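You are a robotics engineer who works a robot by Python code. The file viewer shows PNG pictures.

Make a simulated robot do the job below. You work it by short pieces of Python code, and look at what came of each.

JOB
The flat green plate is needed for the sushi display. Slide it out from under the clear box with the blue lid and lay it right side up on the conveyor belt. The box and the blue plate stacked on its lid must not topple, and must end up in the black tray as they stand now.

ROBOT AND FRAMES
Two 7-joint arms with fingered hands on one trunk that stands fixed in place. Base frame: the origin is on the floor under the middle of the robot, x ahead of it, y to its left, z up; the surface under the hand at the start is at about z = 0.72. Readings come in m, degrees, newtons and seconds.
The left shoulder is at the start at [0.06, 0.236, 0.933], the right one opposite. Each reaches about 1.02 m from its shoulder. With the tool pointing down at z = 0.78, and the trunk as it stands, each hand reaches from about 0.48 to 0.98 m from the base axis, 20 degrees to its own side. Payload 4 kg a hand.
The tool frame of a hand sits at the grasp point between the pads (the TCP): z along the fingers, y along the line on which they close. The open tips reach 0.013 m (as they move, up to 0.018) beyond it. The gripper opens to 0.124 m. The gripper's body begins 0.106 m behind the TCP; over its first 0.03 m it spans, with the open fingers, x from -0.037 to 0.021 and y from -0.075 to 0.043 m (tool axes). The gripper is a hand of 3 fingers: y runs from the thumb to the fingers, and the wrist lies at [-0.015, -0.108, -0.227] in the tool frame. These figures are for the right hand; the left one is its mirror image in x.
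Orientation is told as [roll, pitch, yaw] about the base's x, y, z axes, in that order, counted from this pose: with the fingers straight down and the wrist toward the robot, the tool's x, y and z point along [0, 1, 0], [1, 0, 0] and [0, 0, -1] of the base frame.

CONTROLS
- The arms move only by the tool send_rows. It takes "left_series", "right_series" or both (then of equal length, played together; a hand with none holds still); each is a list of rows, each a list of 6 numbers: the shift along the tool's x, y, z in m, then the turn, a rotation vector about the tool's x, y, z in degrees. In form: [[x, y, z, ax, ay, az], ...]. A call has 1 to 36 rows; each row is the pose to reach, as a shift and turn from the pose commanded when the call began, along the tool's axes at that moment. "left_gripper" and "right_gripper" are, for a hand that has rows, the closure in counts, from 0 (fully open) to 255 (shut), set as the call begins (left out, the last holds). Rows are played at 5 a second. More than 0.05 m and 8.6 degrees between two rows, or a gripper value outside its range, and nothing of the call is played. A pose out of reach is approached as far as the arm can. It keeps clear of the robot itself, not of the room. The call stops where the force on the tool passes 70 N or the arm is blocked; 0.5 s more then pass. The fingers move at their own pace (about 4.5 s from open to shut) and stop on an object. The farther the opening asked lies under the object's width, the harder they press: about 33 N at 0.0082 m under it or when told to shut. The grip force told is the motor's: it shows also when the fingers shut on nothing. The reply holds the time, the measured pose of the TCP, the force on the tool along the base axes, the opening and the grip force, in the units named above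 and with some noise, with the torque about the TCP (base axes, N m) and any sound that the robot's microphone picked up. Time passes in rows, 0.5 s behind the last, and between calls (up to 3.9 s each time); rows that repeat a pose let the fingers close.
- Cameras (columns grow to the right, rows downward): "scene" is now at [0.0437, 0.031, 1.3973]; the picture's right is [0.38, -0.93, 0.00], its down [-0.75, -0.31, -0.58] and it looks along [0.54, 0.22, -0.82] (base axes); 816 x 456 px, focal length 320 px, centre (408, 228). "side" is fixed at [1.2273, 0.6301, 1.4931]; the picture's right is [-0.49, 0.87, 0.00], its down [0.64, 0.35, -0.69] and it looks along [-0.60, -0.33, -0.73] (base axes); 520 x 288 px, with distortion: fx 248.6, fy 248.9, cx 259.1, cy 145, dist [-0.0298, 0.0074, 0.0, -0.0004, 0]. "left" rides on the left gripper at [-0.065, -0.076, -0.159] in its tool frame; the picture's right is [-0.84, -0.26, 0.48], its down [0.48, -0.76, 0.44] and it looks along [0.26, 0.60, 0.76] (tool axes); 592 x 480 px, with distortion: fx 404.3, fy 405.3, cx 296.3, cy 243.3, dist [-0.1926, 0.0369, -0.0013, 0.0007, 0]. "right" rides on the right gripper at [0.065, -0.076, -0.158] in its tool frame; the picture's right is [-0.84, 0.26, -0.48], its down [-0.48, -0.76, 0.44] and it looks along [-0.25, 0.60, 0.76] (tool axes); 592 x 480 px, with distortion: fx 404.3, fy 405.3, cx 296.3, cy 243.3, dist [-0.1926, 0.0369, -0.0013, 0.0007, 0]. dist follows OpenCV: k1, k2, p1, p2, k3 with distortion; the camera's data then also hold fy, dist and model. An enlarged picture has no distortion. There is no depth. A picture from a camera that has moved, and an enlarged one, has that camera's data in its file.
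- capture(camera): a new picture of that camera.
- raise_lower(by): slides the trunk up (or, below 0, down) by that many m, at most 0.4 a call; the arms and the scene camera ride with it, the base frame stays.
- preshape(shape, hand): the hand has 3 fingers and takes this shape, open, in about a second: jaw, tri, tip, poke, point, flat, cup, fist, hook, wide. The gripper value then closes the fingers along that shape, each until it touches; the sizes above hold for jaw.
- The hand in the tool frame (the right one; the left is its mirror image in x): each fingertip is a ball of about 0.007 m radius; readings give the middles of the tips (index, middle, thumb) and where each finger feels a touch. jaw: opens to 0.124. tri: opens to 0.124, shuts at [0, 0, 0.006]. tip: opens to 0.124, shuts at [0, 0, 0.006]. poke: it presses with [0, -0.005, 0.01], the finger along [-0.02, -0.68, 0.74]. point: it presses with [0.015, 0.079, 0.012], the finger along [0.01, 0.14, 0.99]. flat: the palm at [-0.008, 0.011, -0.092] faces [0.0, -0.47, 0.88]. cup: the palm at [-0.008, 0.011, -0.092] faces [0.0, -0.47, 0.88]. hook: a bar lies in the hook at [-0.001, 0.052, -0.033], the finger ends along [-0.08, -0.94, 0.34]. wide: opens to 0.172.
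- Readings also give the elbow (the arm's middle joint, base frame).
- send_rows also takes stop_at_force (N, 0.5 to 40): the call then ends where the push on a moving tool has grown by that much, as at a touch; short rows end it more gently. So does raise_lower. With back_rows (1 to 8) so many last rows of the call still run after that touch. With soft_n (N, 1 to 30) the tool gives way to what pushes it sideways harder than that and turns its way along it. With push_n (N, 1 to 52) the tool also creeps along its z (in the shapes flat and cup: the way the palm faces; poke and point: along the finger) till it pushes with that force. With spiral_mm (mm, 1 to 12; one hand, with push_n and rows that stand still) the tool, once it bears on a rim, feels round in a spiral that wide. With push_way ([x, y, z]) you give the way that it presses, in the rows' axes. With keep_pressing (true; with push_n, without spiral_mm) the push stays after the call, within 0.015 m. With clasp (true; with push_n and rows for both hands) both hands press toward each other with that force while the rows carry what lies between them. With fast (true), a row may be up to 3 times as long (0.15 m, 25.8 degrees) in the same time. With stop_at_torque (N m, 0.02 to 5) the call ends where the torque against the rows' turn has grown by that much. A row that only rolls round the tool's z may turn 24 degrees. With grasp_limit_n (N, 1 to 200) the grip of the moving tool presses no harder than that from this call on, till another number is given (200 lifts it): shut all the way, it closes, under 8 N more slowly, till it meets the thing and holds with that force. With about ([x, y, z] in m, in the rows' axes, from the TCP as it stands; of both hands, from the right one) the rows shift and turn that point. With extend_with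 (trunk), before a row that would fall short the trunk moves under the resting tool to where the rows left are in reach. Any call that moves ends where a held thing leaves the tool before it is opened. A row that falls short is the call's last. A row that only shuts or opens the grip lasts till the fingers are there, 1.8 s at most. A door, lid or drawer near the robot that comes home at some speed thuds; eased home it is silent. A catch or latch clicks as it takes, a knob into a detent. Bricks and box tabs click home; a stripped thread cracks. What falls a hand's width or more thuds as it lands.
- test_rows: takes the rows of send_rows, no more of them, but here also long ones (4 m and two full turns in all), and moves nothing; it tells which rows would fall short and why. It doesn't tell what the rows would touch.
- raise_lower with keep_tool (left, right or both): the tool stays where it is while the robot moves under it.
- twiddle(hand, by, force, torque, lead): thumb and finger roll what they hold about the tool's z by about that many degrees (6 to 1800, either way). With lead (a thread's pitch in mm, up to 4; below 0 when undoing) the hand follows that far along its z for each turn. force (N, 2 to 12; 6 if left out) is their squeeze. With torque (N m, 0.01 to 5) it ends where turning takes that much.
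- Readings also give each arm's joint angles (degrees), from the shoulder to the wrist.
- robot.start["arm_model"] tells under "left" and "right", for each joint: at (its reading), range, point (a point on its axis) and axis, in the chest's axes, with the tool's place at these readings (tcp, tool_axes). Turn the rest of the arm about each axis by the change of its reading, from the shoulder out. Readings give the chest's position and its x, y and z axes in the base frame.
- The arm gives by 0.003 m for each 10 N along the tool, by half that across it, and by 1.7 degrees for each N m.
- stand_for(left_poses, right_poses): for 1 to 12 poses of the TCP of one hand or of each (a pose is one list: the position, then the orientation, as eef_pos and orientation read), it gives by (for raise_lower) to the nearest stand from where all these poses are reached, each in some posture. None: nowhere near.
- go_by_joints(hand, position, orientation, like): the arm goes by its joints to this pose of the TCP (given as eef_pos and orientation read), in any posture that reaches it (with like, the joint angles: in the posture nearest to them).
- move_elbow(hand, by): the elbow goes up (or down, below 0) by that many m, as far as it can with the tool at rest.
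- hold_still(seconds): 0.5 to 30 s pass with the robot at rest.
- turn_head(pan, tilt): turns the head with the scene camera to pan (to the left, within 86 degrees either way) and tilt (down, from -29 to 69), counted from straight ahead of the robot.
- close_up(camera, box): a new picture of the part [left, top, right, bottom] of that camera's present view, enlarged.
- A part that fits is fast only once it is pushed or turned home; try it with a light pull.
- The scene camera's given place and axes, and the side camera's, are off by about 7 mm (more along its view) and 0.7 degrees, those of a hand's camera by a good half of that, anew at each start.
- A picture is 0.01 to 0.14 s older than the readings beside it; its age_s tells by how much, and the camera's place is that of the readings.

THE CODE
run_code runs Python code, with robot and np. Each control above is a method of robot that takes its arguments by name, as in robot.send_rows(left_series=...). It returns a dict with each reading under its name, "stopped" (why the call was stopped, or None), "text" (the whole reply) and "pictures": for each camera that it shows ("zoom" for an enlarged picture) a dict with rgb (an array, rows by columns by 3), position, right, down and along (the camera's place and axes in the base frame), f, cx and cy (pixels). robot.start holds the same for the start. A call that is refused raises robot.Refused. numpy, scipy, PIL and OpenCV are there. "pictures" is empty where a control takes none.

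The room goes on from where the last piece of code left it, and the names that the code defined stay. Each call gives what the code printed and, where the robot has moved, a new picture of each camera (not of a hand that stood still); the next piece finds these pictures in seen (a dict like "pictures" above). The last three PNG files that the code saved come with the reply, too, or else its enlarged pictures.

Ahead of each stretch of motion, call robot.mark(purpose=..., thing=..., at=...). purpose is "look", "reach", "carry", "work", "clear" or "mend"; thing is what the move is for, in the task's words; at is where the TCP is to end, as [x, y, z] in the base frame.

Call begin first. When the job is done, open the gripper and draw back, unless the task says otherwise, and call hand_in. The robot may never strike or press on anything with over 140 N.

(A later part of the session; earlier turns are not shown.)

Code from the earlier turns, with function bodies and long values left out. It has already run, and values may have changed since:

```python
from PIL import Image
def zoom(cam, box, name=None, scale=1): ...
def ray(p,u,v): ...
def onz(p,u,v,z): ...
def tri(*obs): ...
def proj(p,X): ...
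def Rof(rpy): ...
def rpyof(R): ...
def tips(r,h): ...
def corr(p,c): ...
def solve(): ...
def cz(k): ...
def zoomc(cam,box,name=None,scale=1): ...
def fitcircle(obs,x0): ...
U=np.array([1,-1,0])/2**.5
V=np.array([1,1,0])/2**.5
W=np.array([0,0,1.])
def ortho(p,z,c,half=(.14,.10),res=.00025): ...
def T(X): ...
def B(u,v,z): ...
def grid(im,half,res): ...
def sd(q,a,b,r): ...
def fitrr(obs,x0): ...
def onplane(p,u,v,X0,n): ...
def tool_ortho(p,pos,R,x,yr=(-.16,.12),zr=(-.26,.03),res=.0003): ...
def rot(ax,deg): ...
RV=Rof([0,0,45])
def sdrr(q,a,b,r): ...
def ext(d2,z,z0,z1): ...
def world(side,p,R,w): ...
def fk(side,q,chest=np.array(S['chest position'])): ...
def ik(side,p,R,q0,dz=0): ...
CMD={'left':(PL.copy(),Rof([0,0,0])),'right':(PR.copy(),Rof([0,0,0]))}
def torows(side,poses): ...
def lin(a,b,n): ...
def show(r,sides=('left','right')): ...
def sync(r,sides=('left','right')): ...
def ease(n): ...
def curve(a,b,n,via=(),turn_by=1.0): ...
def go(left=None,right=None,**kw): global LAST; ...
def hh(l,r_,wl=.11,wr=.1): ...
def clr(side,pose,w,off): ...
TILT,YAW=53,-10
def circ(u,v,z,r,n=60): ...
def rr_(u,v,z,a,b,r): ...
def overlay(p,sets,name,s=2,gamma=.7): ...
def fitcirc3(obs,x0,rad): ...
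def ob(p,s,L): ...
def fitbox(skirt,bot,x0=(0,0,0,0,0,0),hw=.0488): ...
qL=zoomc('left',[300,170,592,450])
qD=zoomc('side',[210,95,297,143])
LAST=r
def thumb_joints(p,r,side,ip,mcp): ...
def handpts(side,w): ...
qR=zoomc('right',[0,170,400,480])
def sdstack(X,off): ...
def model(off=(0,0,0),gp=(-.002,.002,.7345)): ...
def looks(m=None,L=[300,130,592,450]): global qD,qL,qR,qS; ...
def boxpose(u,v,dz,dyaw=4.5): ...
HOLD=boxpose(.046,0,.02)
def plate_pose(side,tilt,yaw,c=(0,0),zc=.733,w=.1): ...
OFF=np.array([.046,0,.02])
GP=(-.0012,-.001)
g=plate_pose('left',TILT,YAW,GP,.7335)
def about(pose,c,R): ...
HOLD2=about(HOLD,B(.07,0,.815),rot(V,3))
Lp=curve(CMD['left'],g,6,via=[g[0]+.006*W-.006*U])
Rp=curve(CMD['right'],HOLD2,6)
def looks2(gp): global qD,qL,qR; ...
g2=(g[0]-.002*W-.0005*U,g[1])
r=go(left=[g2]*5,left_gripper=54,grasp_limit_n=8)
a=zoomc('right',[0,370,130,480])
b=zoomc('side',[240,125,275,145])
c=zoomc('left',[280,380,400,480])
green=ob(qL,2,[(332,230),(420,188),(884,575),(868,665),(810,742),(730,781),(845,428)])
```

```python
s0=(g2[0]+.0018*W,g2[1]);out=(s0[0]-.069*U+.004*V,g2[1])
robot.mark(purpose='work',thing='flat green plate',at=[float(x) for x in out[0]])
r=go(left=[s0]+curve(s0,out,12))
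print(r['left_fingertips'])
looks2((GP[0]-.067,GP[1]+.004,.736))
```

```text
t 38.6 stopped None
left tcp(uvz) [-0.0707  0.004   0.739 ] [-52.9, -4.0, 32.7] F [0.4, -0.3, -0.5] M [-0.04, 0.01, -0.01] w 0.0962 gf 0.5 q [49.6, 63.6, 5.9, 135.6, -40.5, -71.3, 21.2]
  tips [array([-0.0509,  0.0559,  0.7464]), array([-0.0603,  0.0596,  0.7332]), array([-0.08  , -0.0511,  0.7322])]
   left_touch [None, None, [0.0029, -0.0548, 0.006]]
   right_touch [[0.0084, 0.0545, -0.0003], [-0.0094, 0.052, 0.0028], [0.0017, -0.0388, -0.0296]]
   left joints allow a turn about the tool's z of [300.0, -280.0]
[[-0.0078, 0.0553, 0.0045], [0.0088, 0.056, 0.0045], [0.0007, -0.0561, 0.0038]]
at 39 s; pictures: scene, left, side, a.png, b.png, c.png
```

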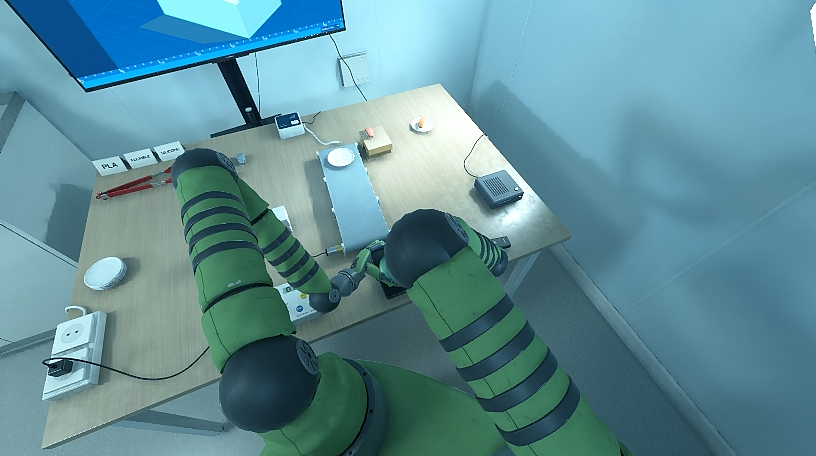

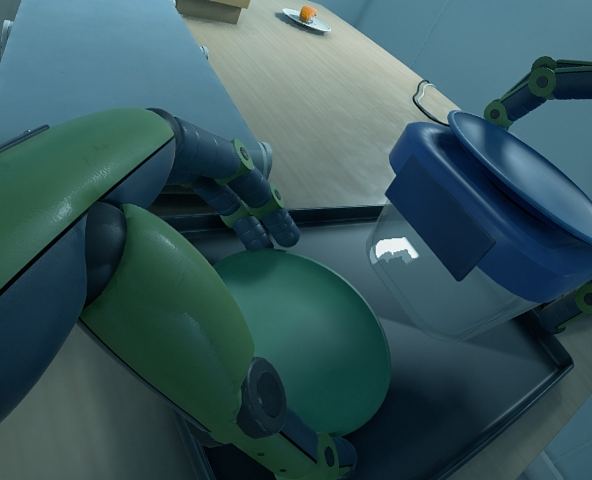

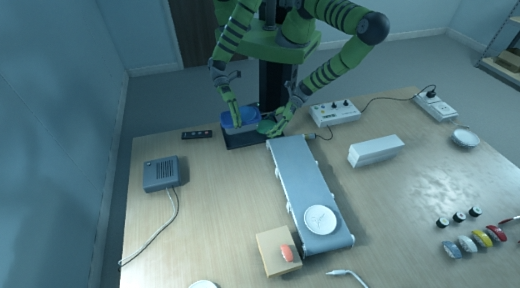

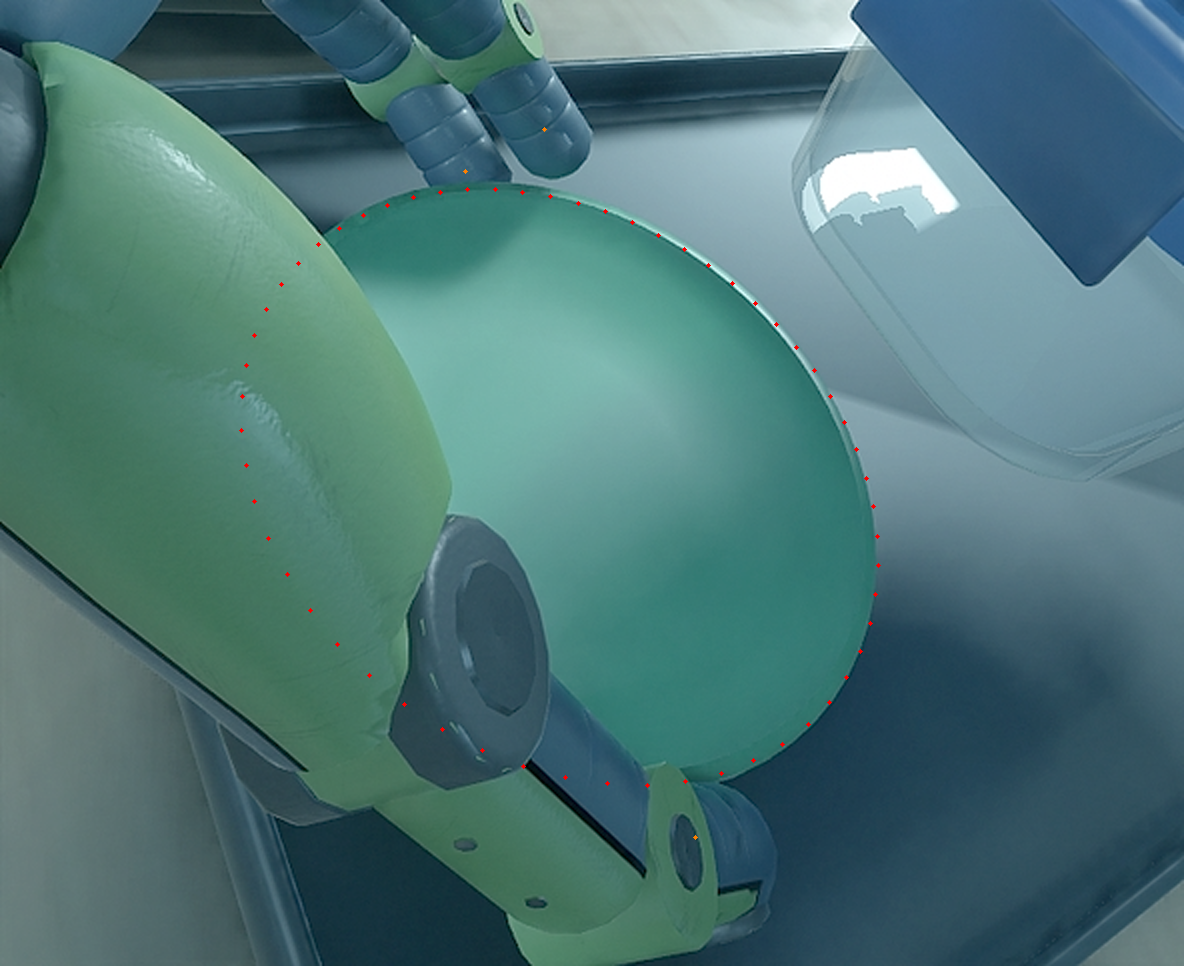

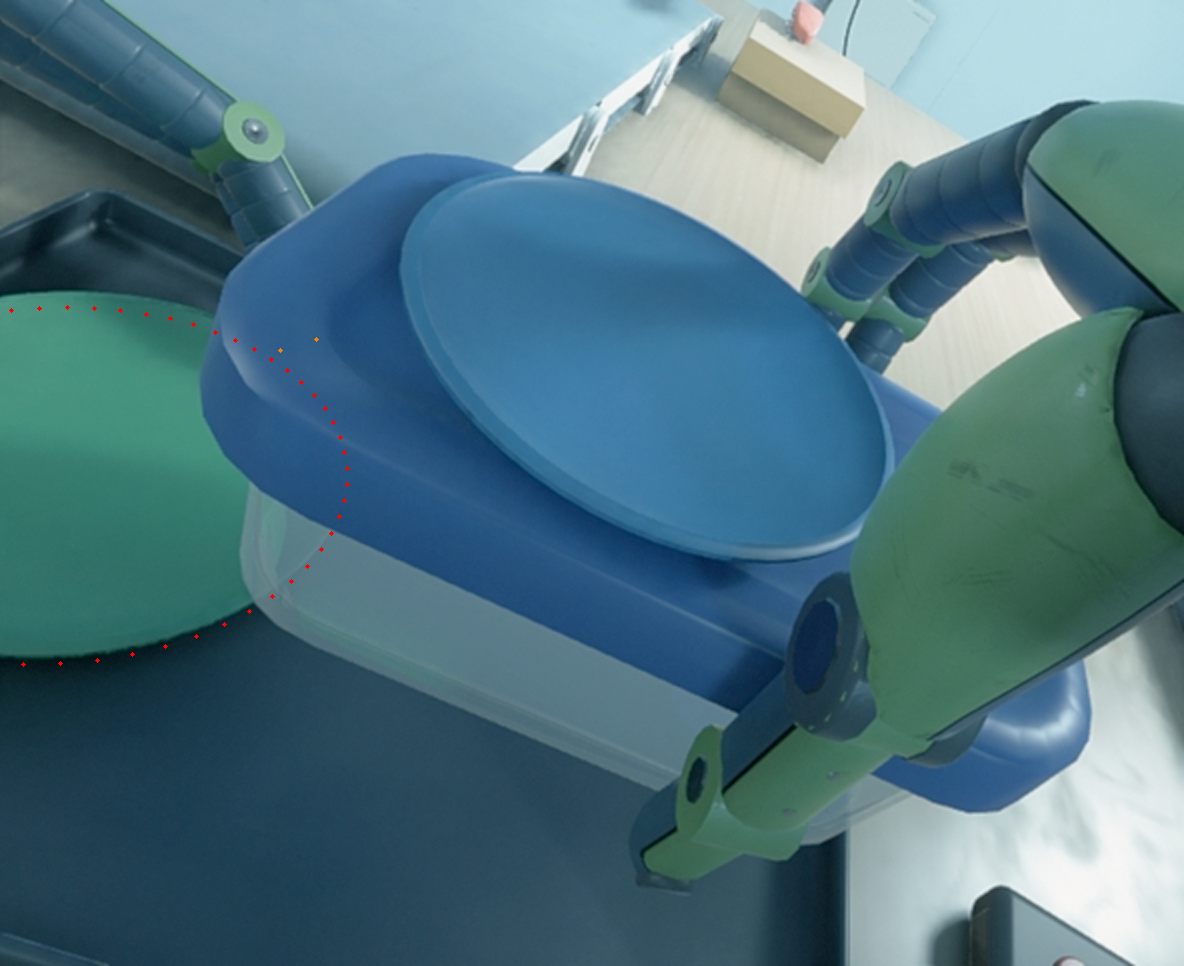

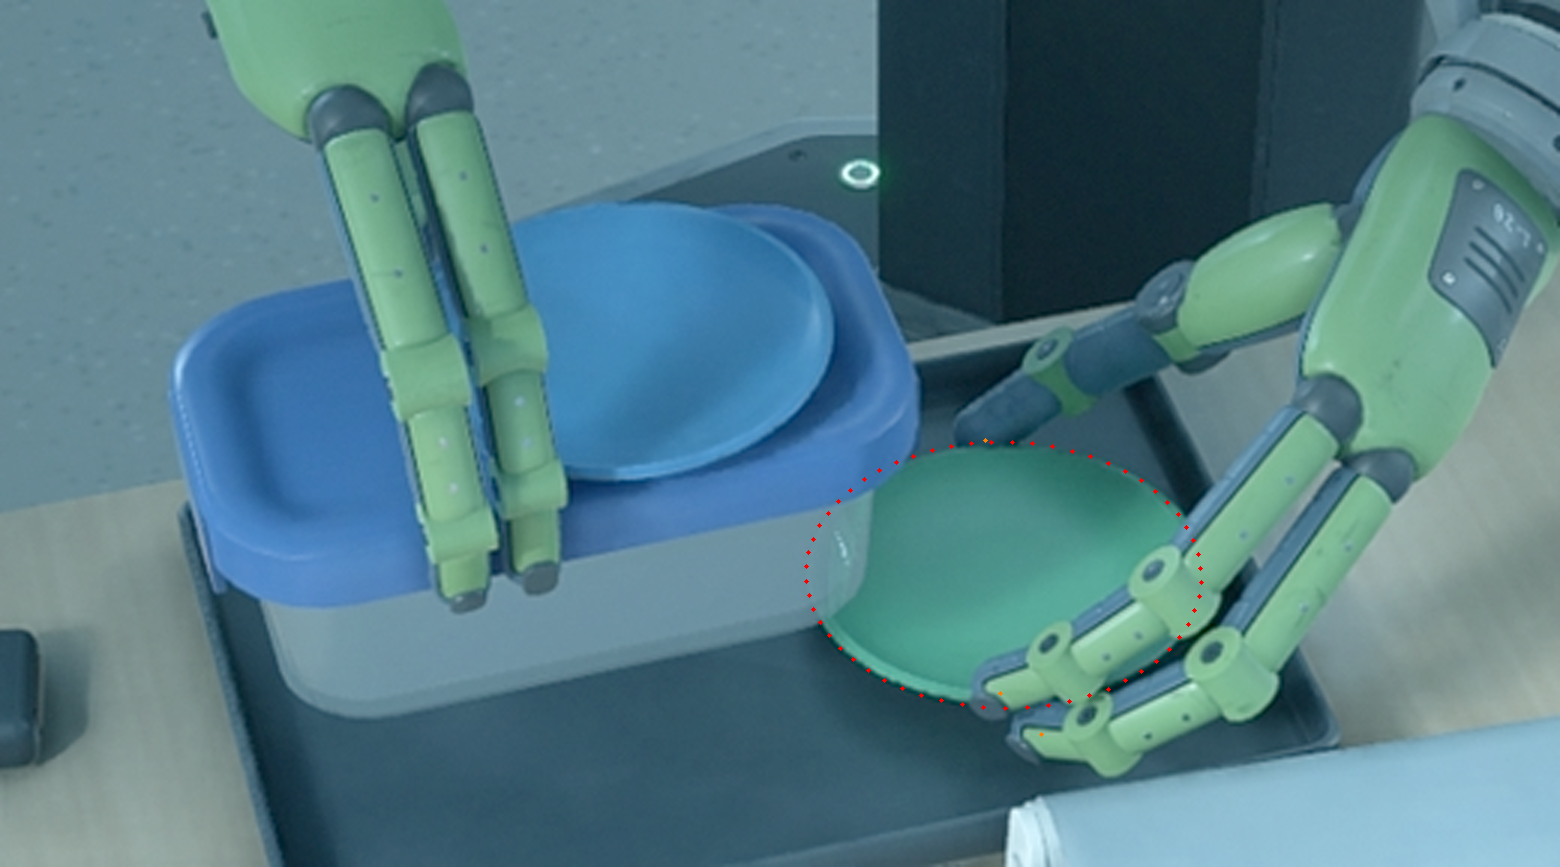

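```python
green=ob(qL,2,[(328,233),(410,192),(500,182),(620,211),(735,281),(826,395),(877,570),(858,662),(808,729),(725,779)])+ob(qD,3,[(822,615),(870,668),(950,702),(1000,446),(920,456),(1100,462),(1170,506)])
print(fitcirc3(green,[-.07,0,.734,0,0],.0502))
a=zoomc('left',[215,200,315,280]);b=zoomc('side',[255,112,295,140]);c=zoomc('left',[280,390,390,480])
overlay(a,[(tips(LAST,'left'),(255,128,0))],'a.png',2,.6);overlay(c,[(tips(LAST,'left'),(255,128,0))],'c.png',2,.6)
Image.fromarray(b['rgb'][60:220,130:380]).resize((1500,960),Image.BICUBIC).save('b.png')
print([T(x) for x in tips(LAST,'left')])
```

```text
(array([-0.0686,  0.0031,  0.7359]), array([-0.6064, -1.2426]), np.float64(0.000905691110114043))
[array([-0.0509,  0.0559,  0.7464]), array([-0.0603,  0.0596,  0.7332]), array([-0.08  , -0.0511,  0.7322])]
at 39 s; pictures: a.png, c.png, b.png
```

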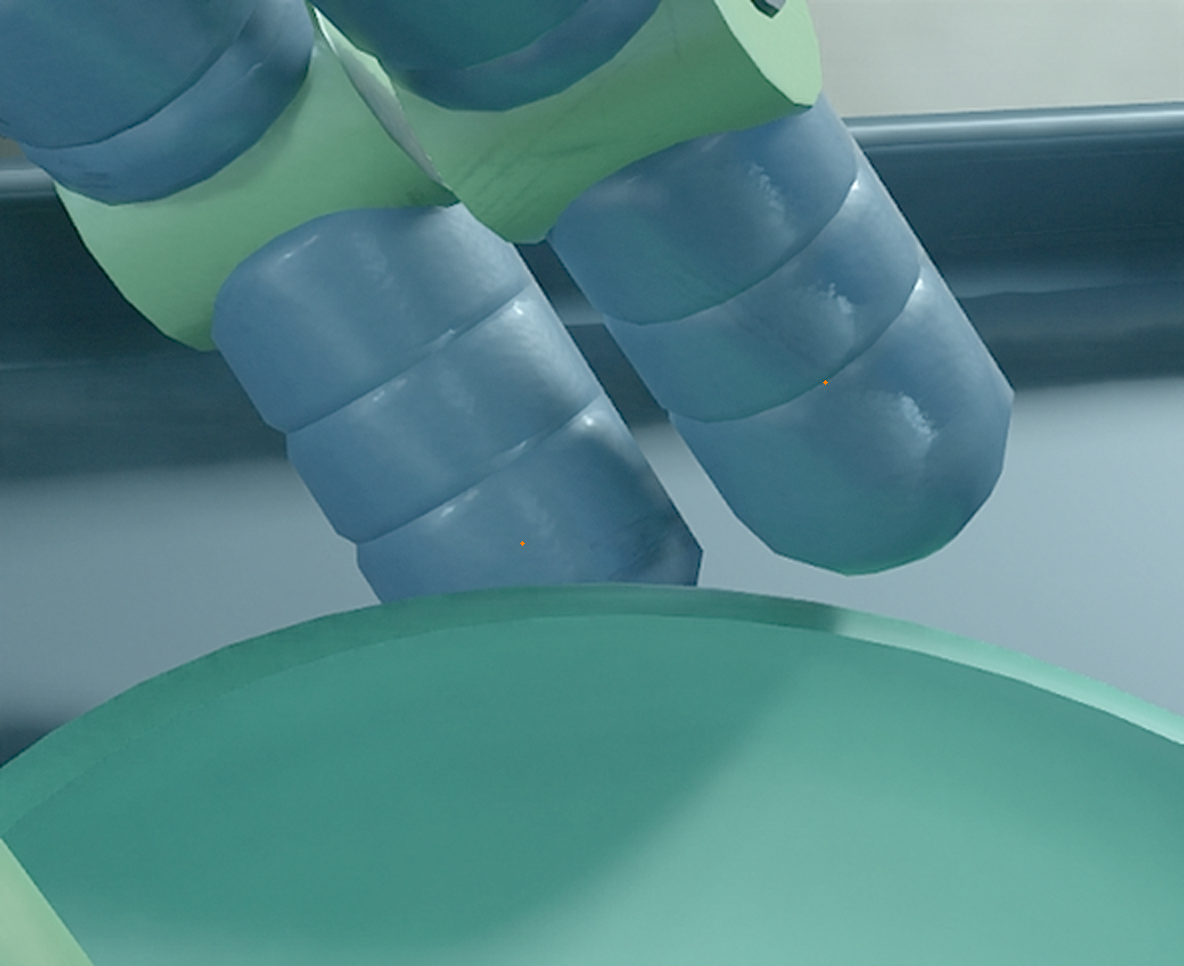

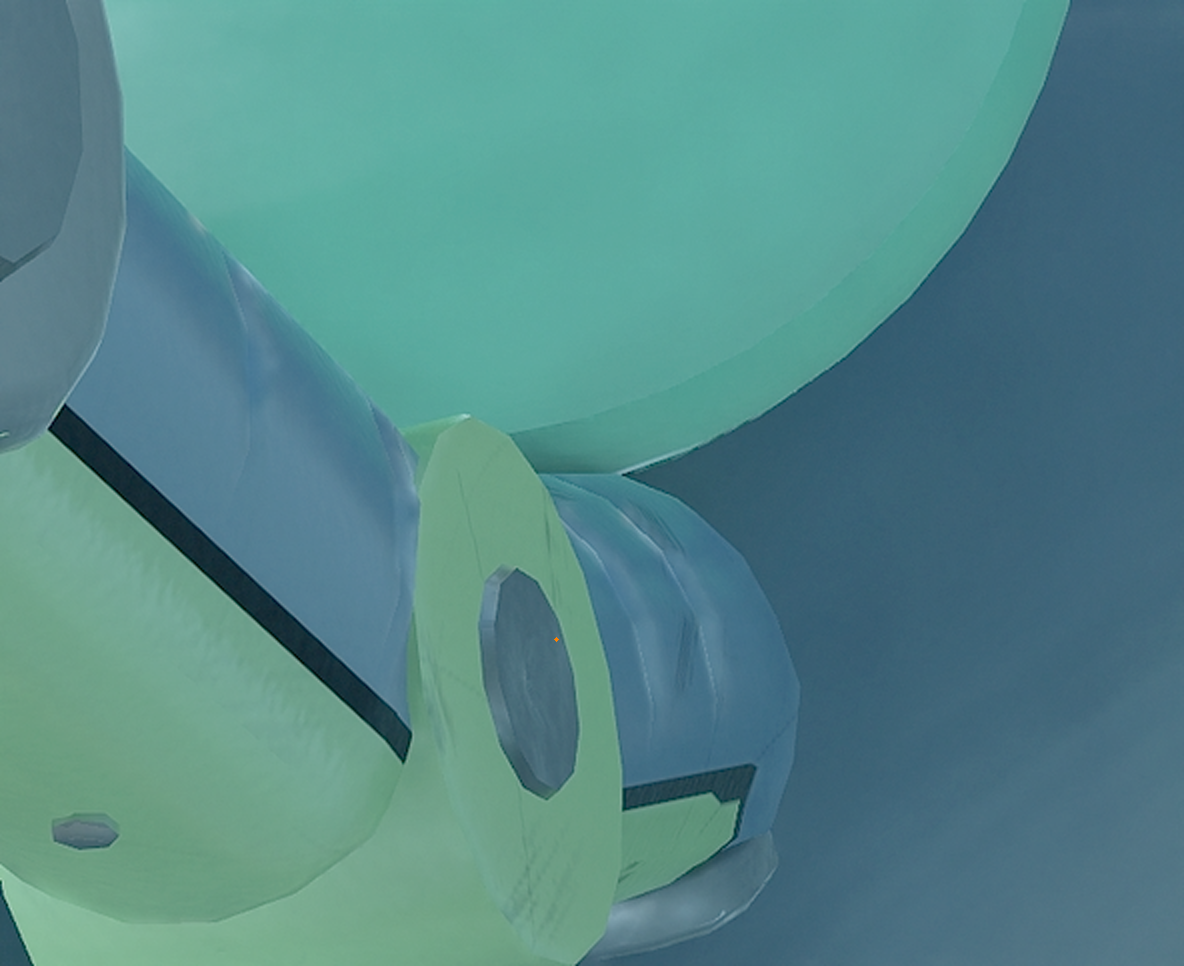

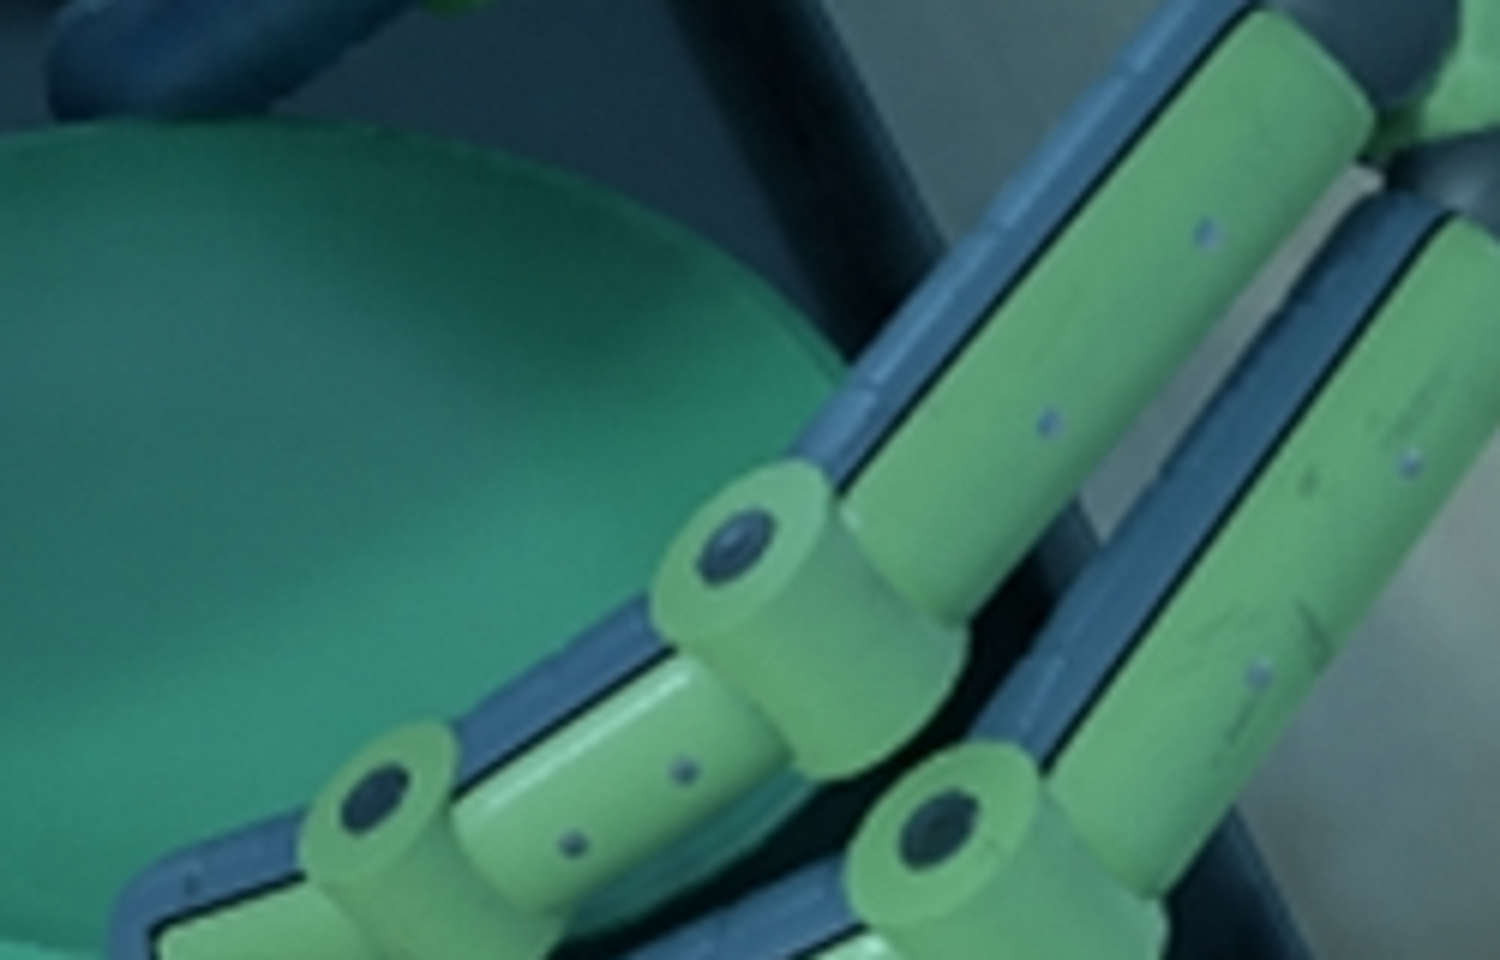

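```python
PC=(-.0686,.0028)
for yaw in (-10,0,5,10):
    vp=(B(*PC,.738),rot(W,yaw)@RV)
    for du in (0,.006):
        print(yaw,du,round(clr('left',vp,.11,OFF+[du,0,0]),4),round(clr('left',vp,.0985,OFF+[du,0,0]),4),round(hh(vp,(HOLD2[0]+du*U,HOLD2[1])),4))
vp=(B(*PC,.738),RV)
print(robot.test_rows(left_series=torows('left',lin(CMD['left'],vp,8)+[(B(-.075,.005,.75),RV),(B(-.10,.02,.795),RV),(B(-.11,.12,.795),RV),(B(-.112,.22,.776),RV)]))['text'])
```

```text
-10 0 0.0067 0.0065 0.0191
-10 0.006 0.0108 0.0107 0.0222
0 0 0.0078 0.0077 0.0229
0 0.006 0.0138 0.0137 0.0245
5 0 0.005 0.005 0.0242
5 0.006 0.011 0.011 0.0284
10 0 0.0022 0.0023 0.0183
10 0.006 0.0082 0.0083 0.0242
every row is in reach
left fingertips at the last pose, as now bent (base frame): [[0.643, 0.465, 0.772], [0.632, 0.478, 0.772], [0.559, 0.392, 0.772]]
at 39 s; pictures: scene, side
```

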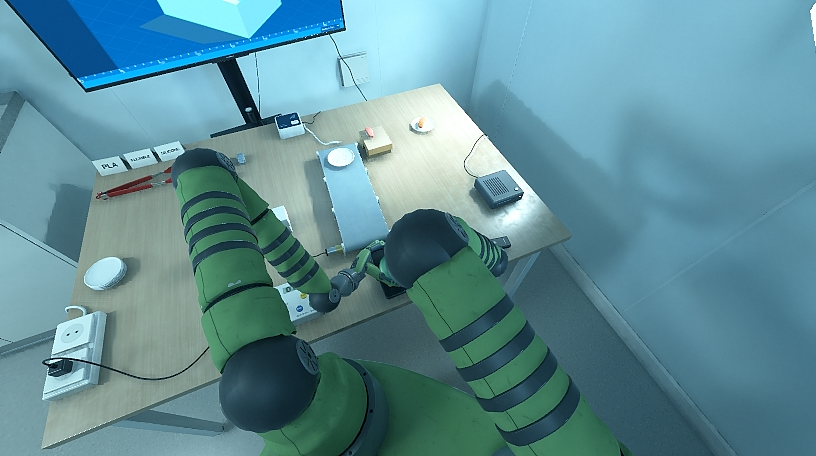

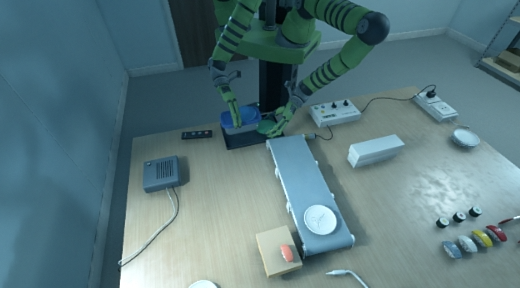

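```python
vp=(B(*PC,.7398),rot(V,-1.5)@RV)
HOLD3=(HOLD2[0]+.006*U,HOLD2[1])
robot.mark(purpose='reach',thing='flat green plate',at=[float(x) for x in vp[0]])
Lp=curve(CMD['left'],vp,13)
Lp=[(p+.0015*np.sin(np.pi*e)*W,R) for (p,R),e in zip(Lp,ease(13))]
r=go(left=Lp,right=curve(CMD['right'],HOLD3,13),left_gripper=34)
def looks3(gp,S=False):
    global qL,qR,qD
    qL=zoomc('left',[150,190,450,480]);qR=zoomc('right',[0,100,420,480]);qD=zoomc('side',[220,95,307,143])
    m=[(circ(*gp,.0502),(255,0,0)),(tips(LAST,'left'),(255,128,0))]
    overlay(qL,m,'a.png');overlay(qD,m,'c.png',3)
looks3((*PC,.7347))
```

```text
t 41.6 stopped None
left tcp(uvz) [-0.0684  0.0027  0.7405] [-1.5, -0.1, 45.0] F [-1.1, 0.9, 0.0] M [0.04, 0.01, -0.01] w 0.1075 gf 0.2 q [11.8, 55.0, 10.0, 135.1, 49.5, -65.2, -13.3]
  tips [array([-0.06  ,  0.0642,  0.7354]), array([-0.0769,  0.0632,  0.7359]), array([-0.0682, -0.0598,  0.7353])]
right tcp(uvz) [ 0.0753 -0.0019  0.7977] [3.2, -22.3, 45.0] F [0.3, 0.6, -0.9] M [-0.04, -0.02, -0.01] w 0.0974 gf 17.3 q [-64.9, 84.4, -48.5, 113.1, -22.5, -61.7, 44.9]
  tips [array([0.0677, 0.0516, 0.8148]), array([0.0848, 0.052 , 0.8134]), array([ 0.0747, -0.0494,  0.771 ])]
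   right_touch [[0.0078, 0.055, -0.0008], [-0.0094, 0.0518, 0.0027], [0.0024, -0.039, -0.0294]]
   left joints allow a turn about the tool's z of [290.0, -300.0]
   right joints allow a turn about the tool's z of [70.0, -160.0]
at 42 s; pictures: scene, right, left, side, a.png, c.png
```

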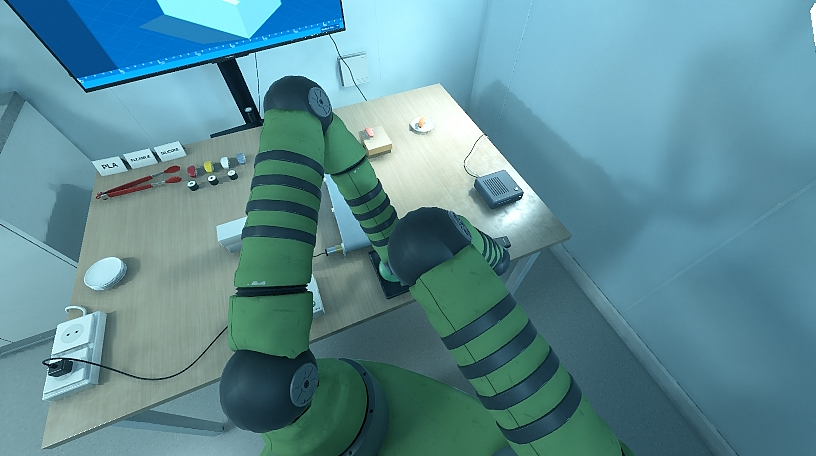

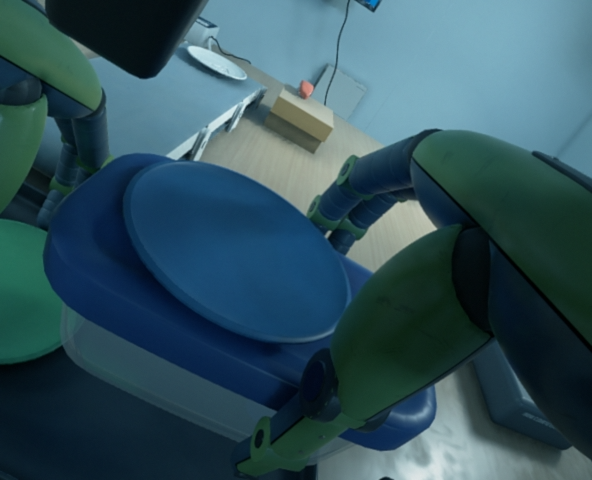

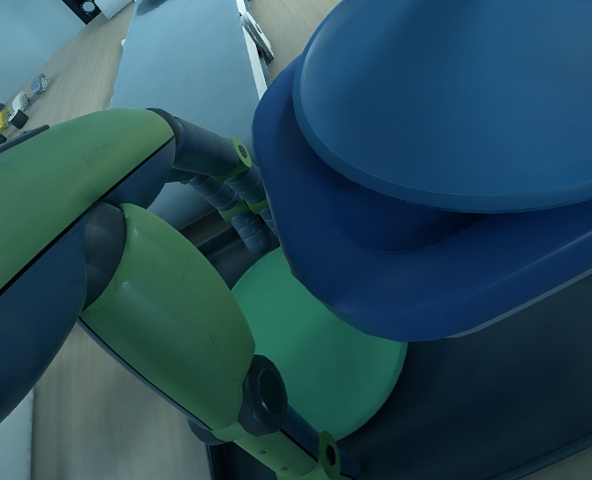

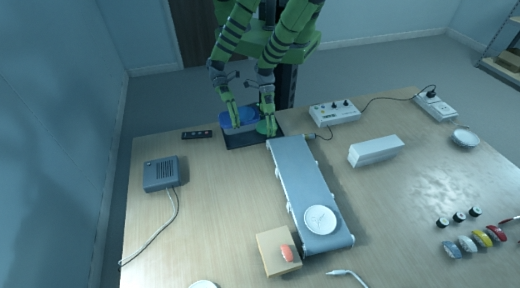

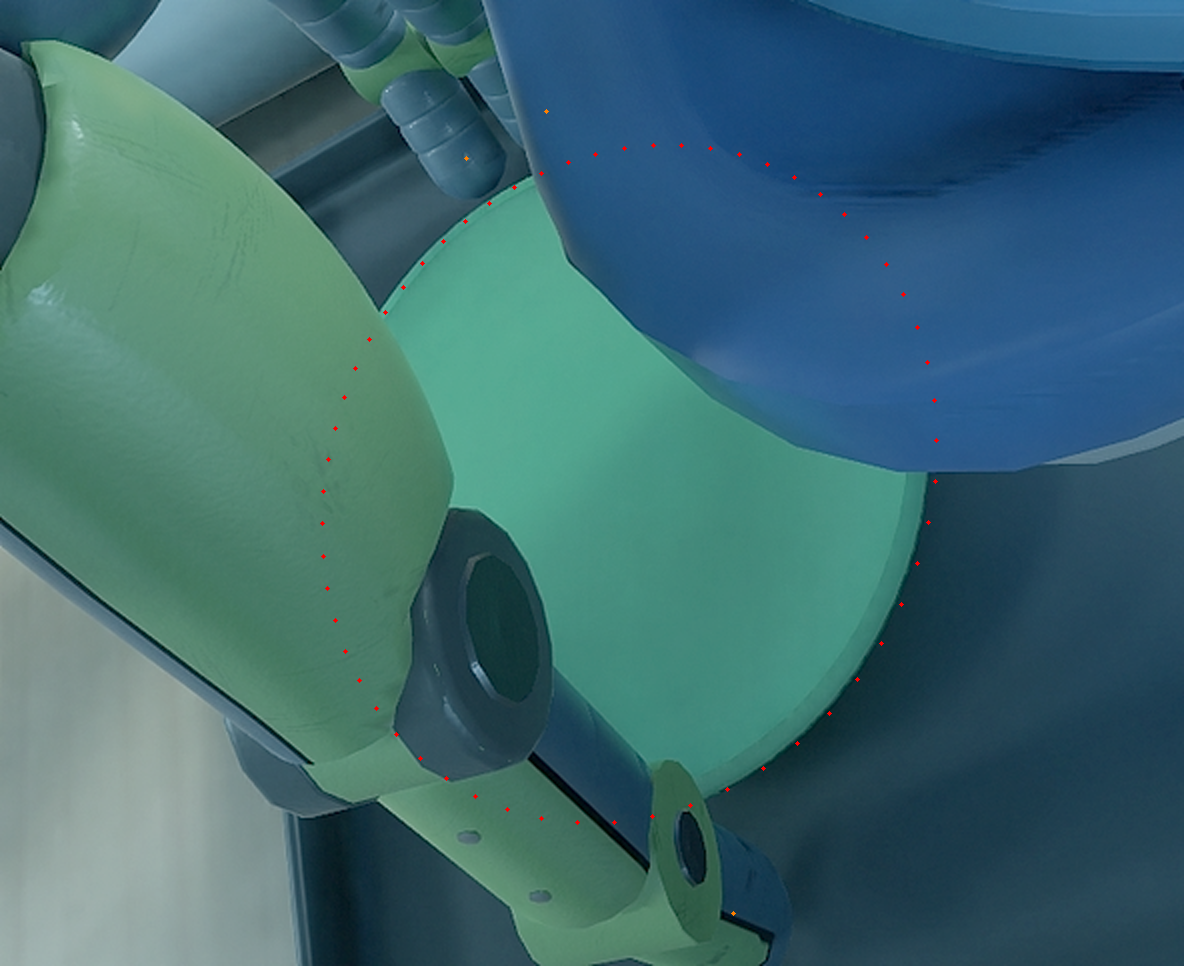

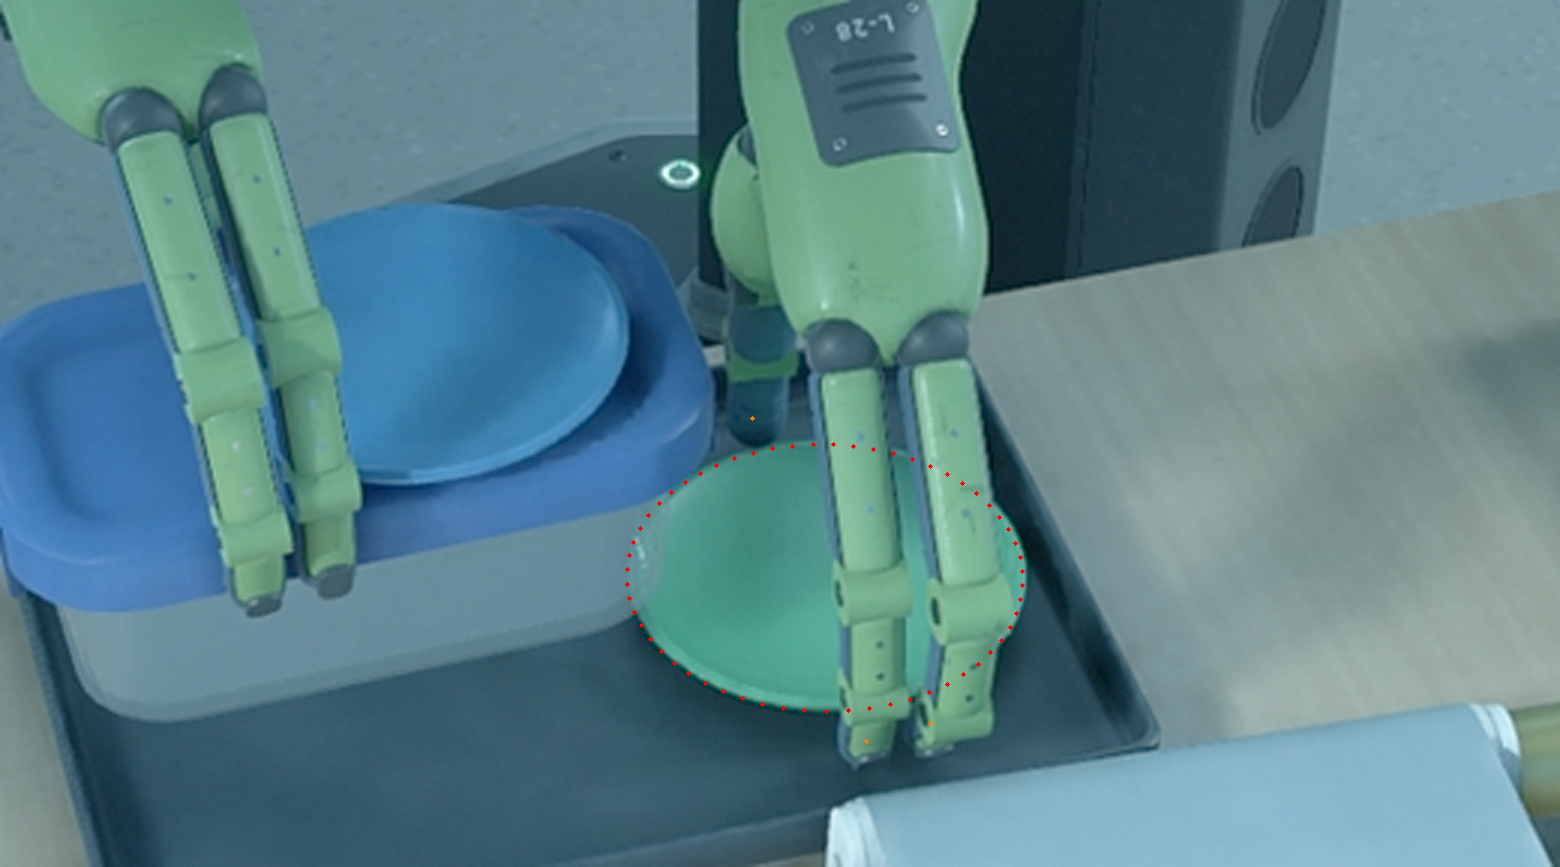

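```python
vg=(vp[0]-.0028*W-.0009*U,vp[1])
robot.mark(purpose='reach',thing='flat green plate',at=[float(x) for x in vg[0]])
r=go(left=[vg]*5,left_gripper=55)
print(r['left_fingertips'])
looks3((-.0695,.0028,.7347))
c=zoomc('left',[220,340,390,480]);overlay(c,[],'b.png',2,.6)
```

```text
t 42.6 stopped None
left tcp(uvz) [-0.0687  0.0023  0.7362] [-1.4, -0.2, 45.0] F [-0.4, -0.6, 0.4] M [0.01, 0.02, 0.03] w 0.098 gf 0.0 q [11.9, 55.5, 9.8, 135.1, 49.1, -65.4, -13.0]
  tips [array([-0.0608,  0.0578,  0.7315]), array([-0.0772,  0.0592,  0.7317]), array([-0.0688, -0.0548,  0.7324])]
   left_mean force [0.33, -0.11, -0.31]
   right_mean force [0.33, -0.01, -1.14]
   right_touch [[0.0078, 0.055, -0.0005], [-0.009, 0.0524, 0.003], [0.0018, -0.039, -0.0298]]
   left joints allow a turn about the tool's z of [290.0, -300.0]
[[-0.0078, 0.0555, 0.0051], [0.0086, 0.0569, 0.0045], [0.0002, -0.0571, 0.0036]]
at 43 s; pictures: scene, left, side, a.png, c.png, b.png
```

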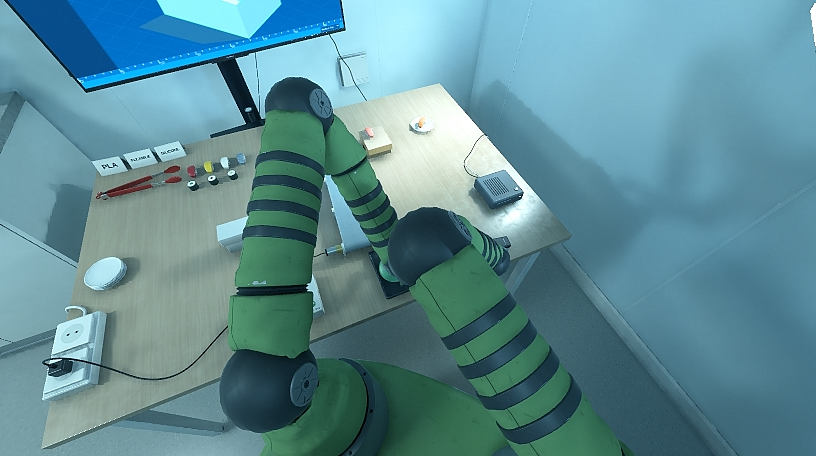

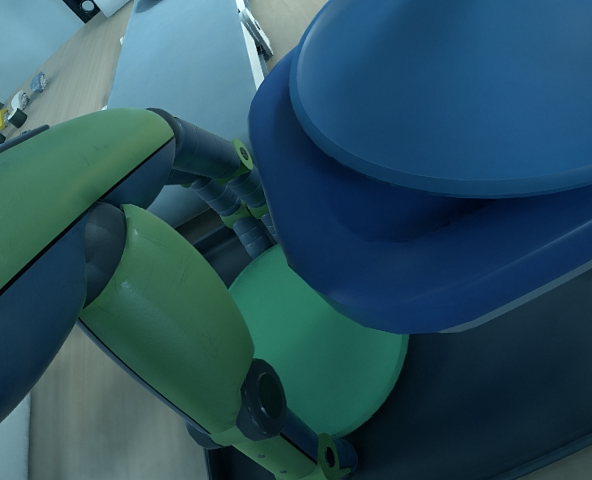

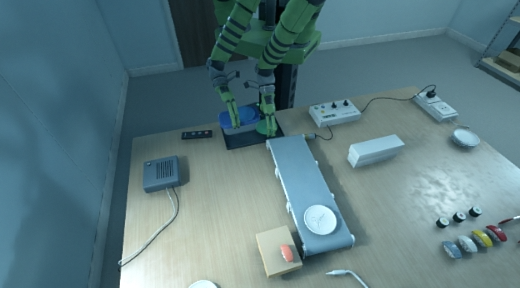

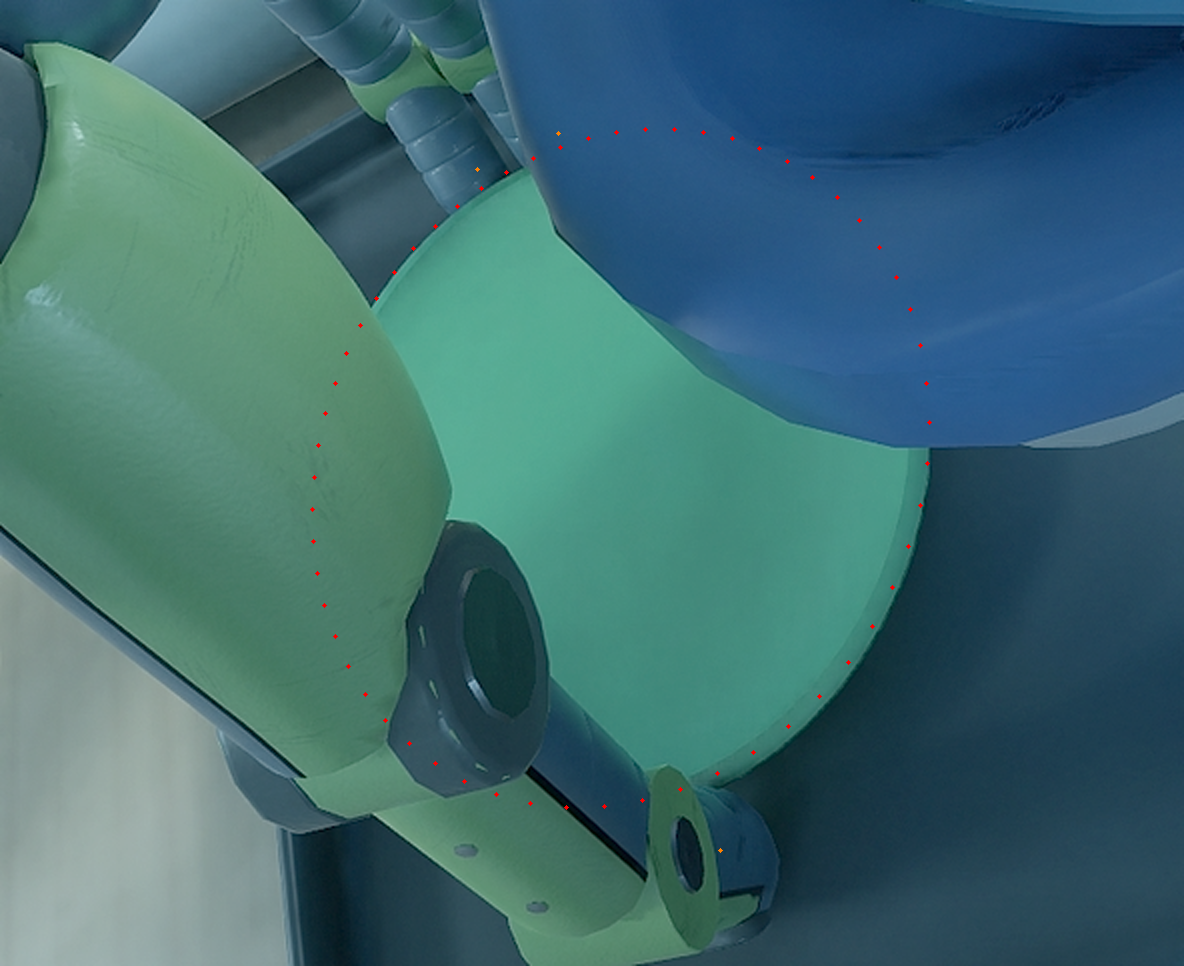

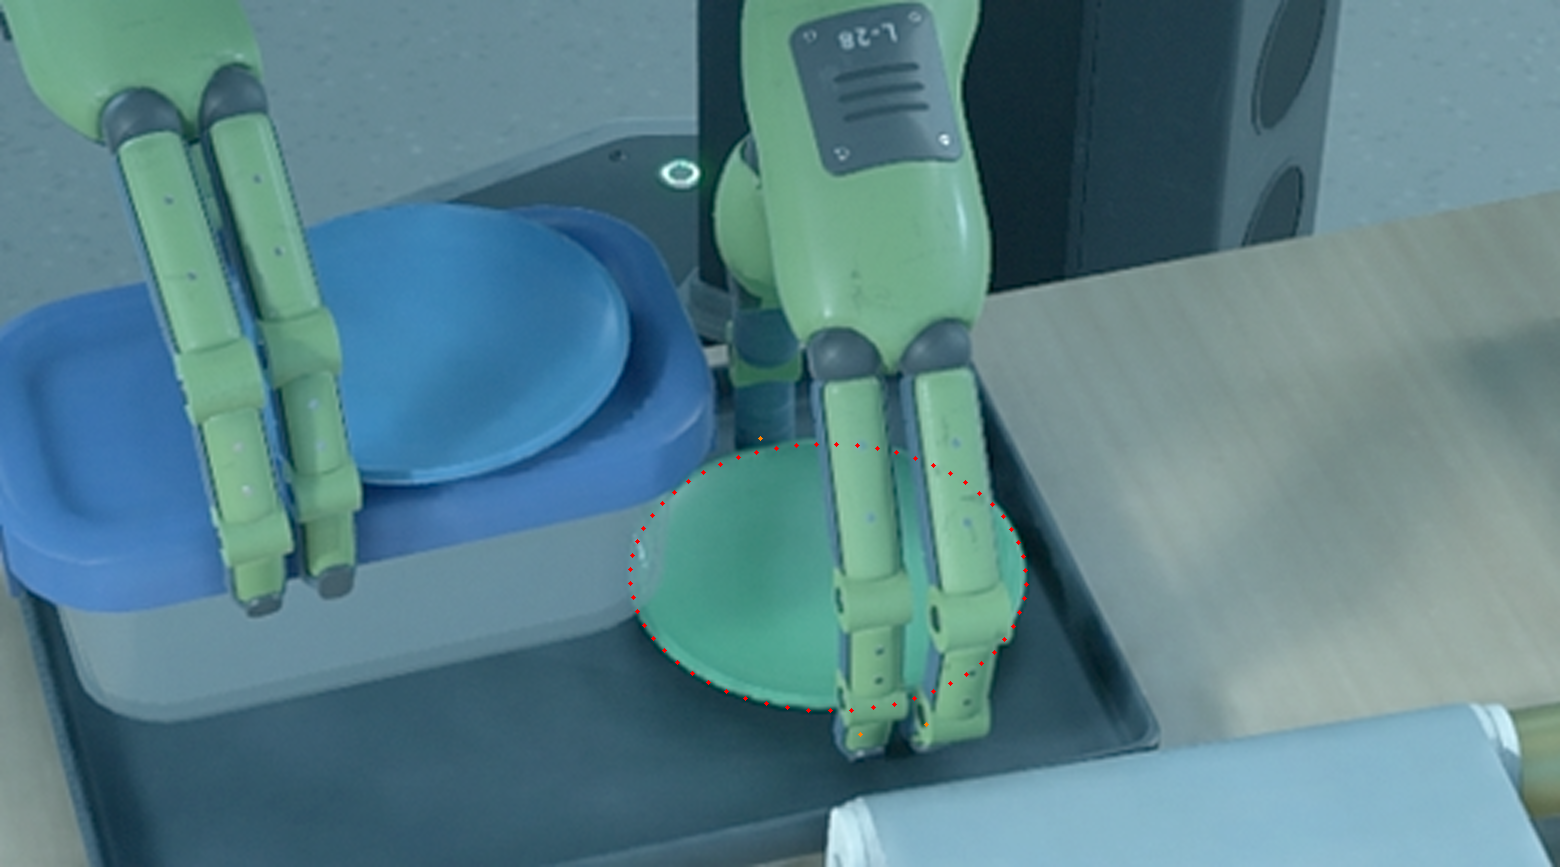

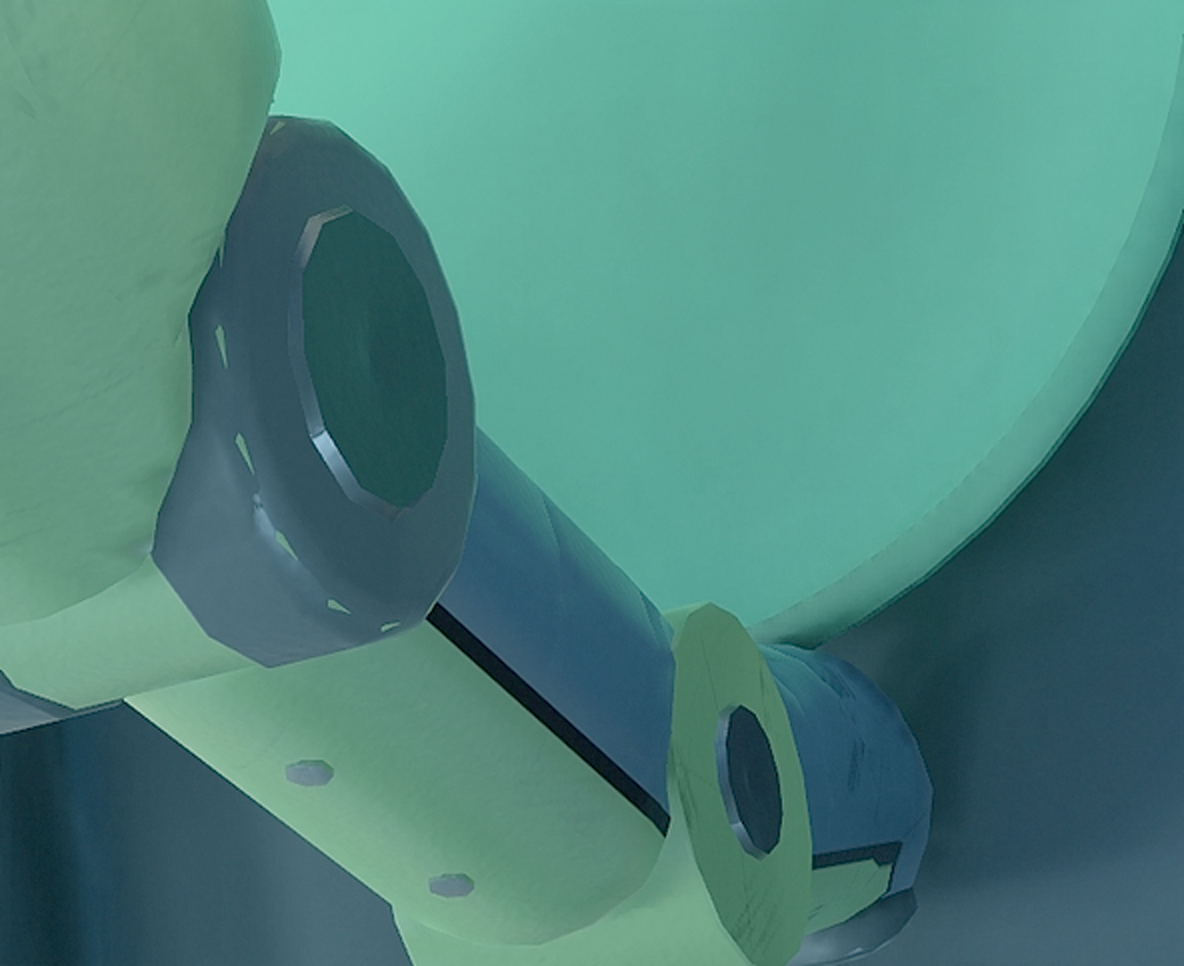

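```python
vg2=about(vg,B(-.069,.058,.732),rot(U,-.5))
r=go(left=[vg2]*6,left_gripper=62,grasp_limit_n=3.5)
print(r['left_fingertips'])
looks3((-.0695,.0028,.7347))
c=zoomc('left',[220,340,390,480]);overlay(c,[],'b.png',2,.6)
```

```text
t 44.4 stopped None
left tcp(uvz) [-0.0699  0.0021  0.7377] [-1.3, 0.3, 45.0] F [-1.6, 0.6, -0.2] M [0.0, -0.01, 0.0] w 0.0924 gf 1.1 q [12.0, 55.0, 9.8, 135.0, 49.6, -64.6, -13.7]
  tips [array([-0.0618,  0.0542,  0.7324]), array([-0.079 ,  0.0554,  0.7318]), array([-0.0696, -0.0521,  0.7303])]
   left_mean force [0.16, 0.07, 0.12]
   right_mean force [0.17, 0.07, -1.35]
   right_touch [[0.008, 0.0553, -0.0009], [-0.0088, 0.0518, 0.0029], [0.0021, -0.039, -0.0306]]
   left joints allow a turn about the tool's z of [290.0, -300.0]
[[-0.008, 0.0522, 0.0052], [0.0092, 0.0534, 0.0054], [-0.0002, -0.0541, 0.0077]]
at 44 s; pictures: scene, left, side, a.png, c.png, b.png
```

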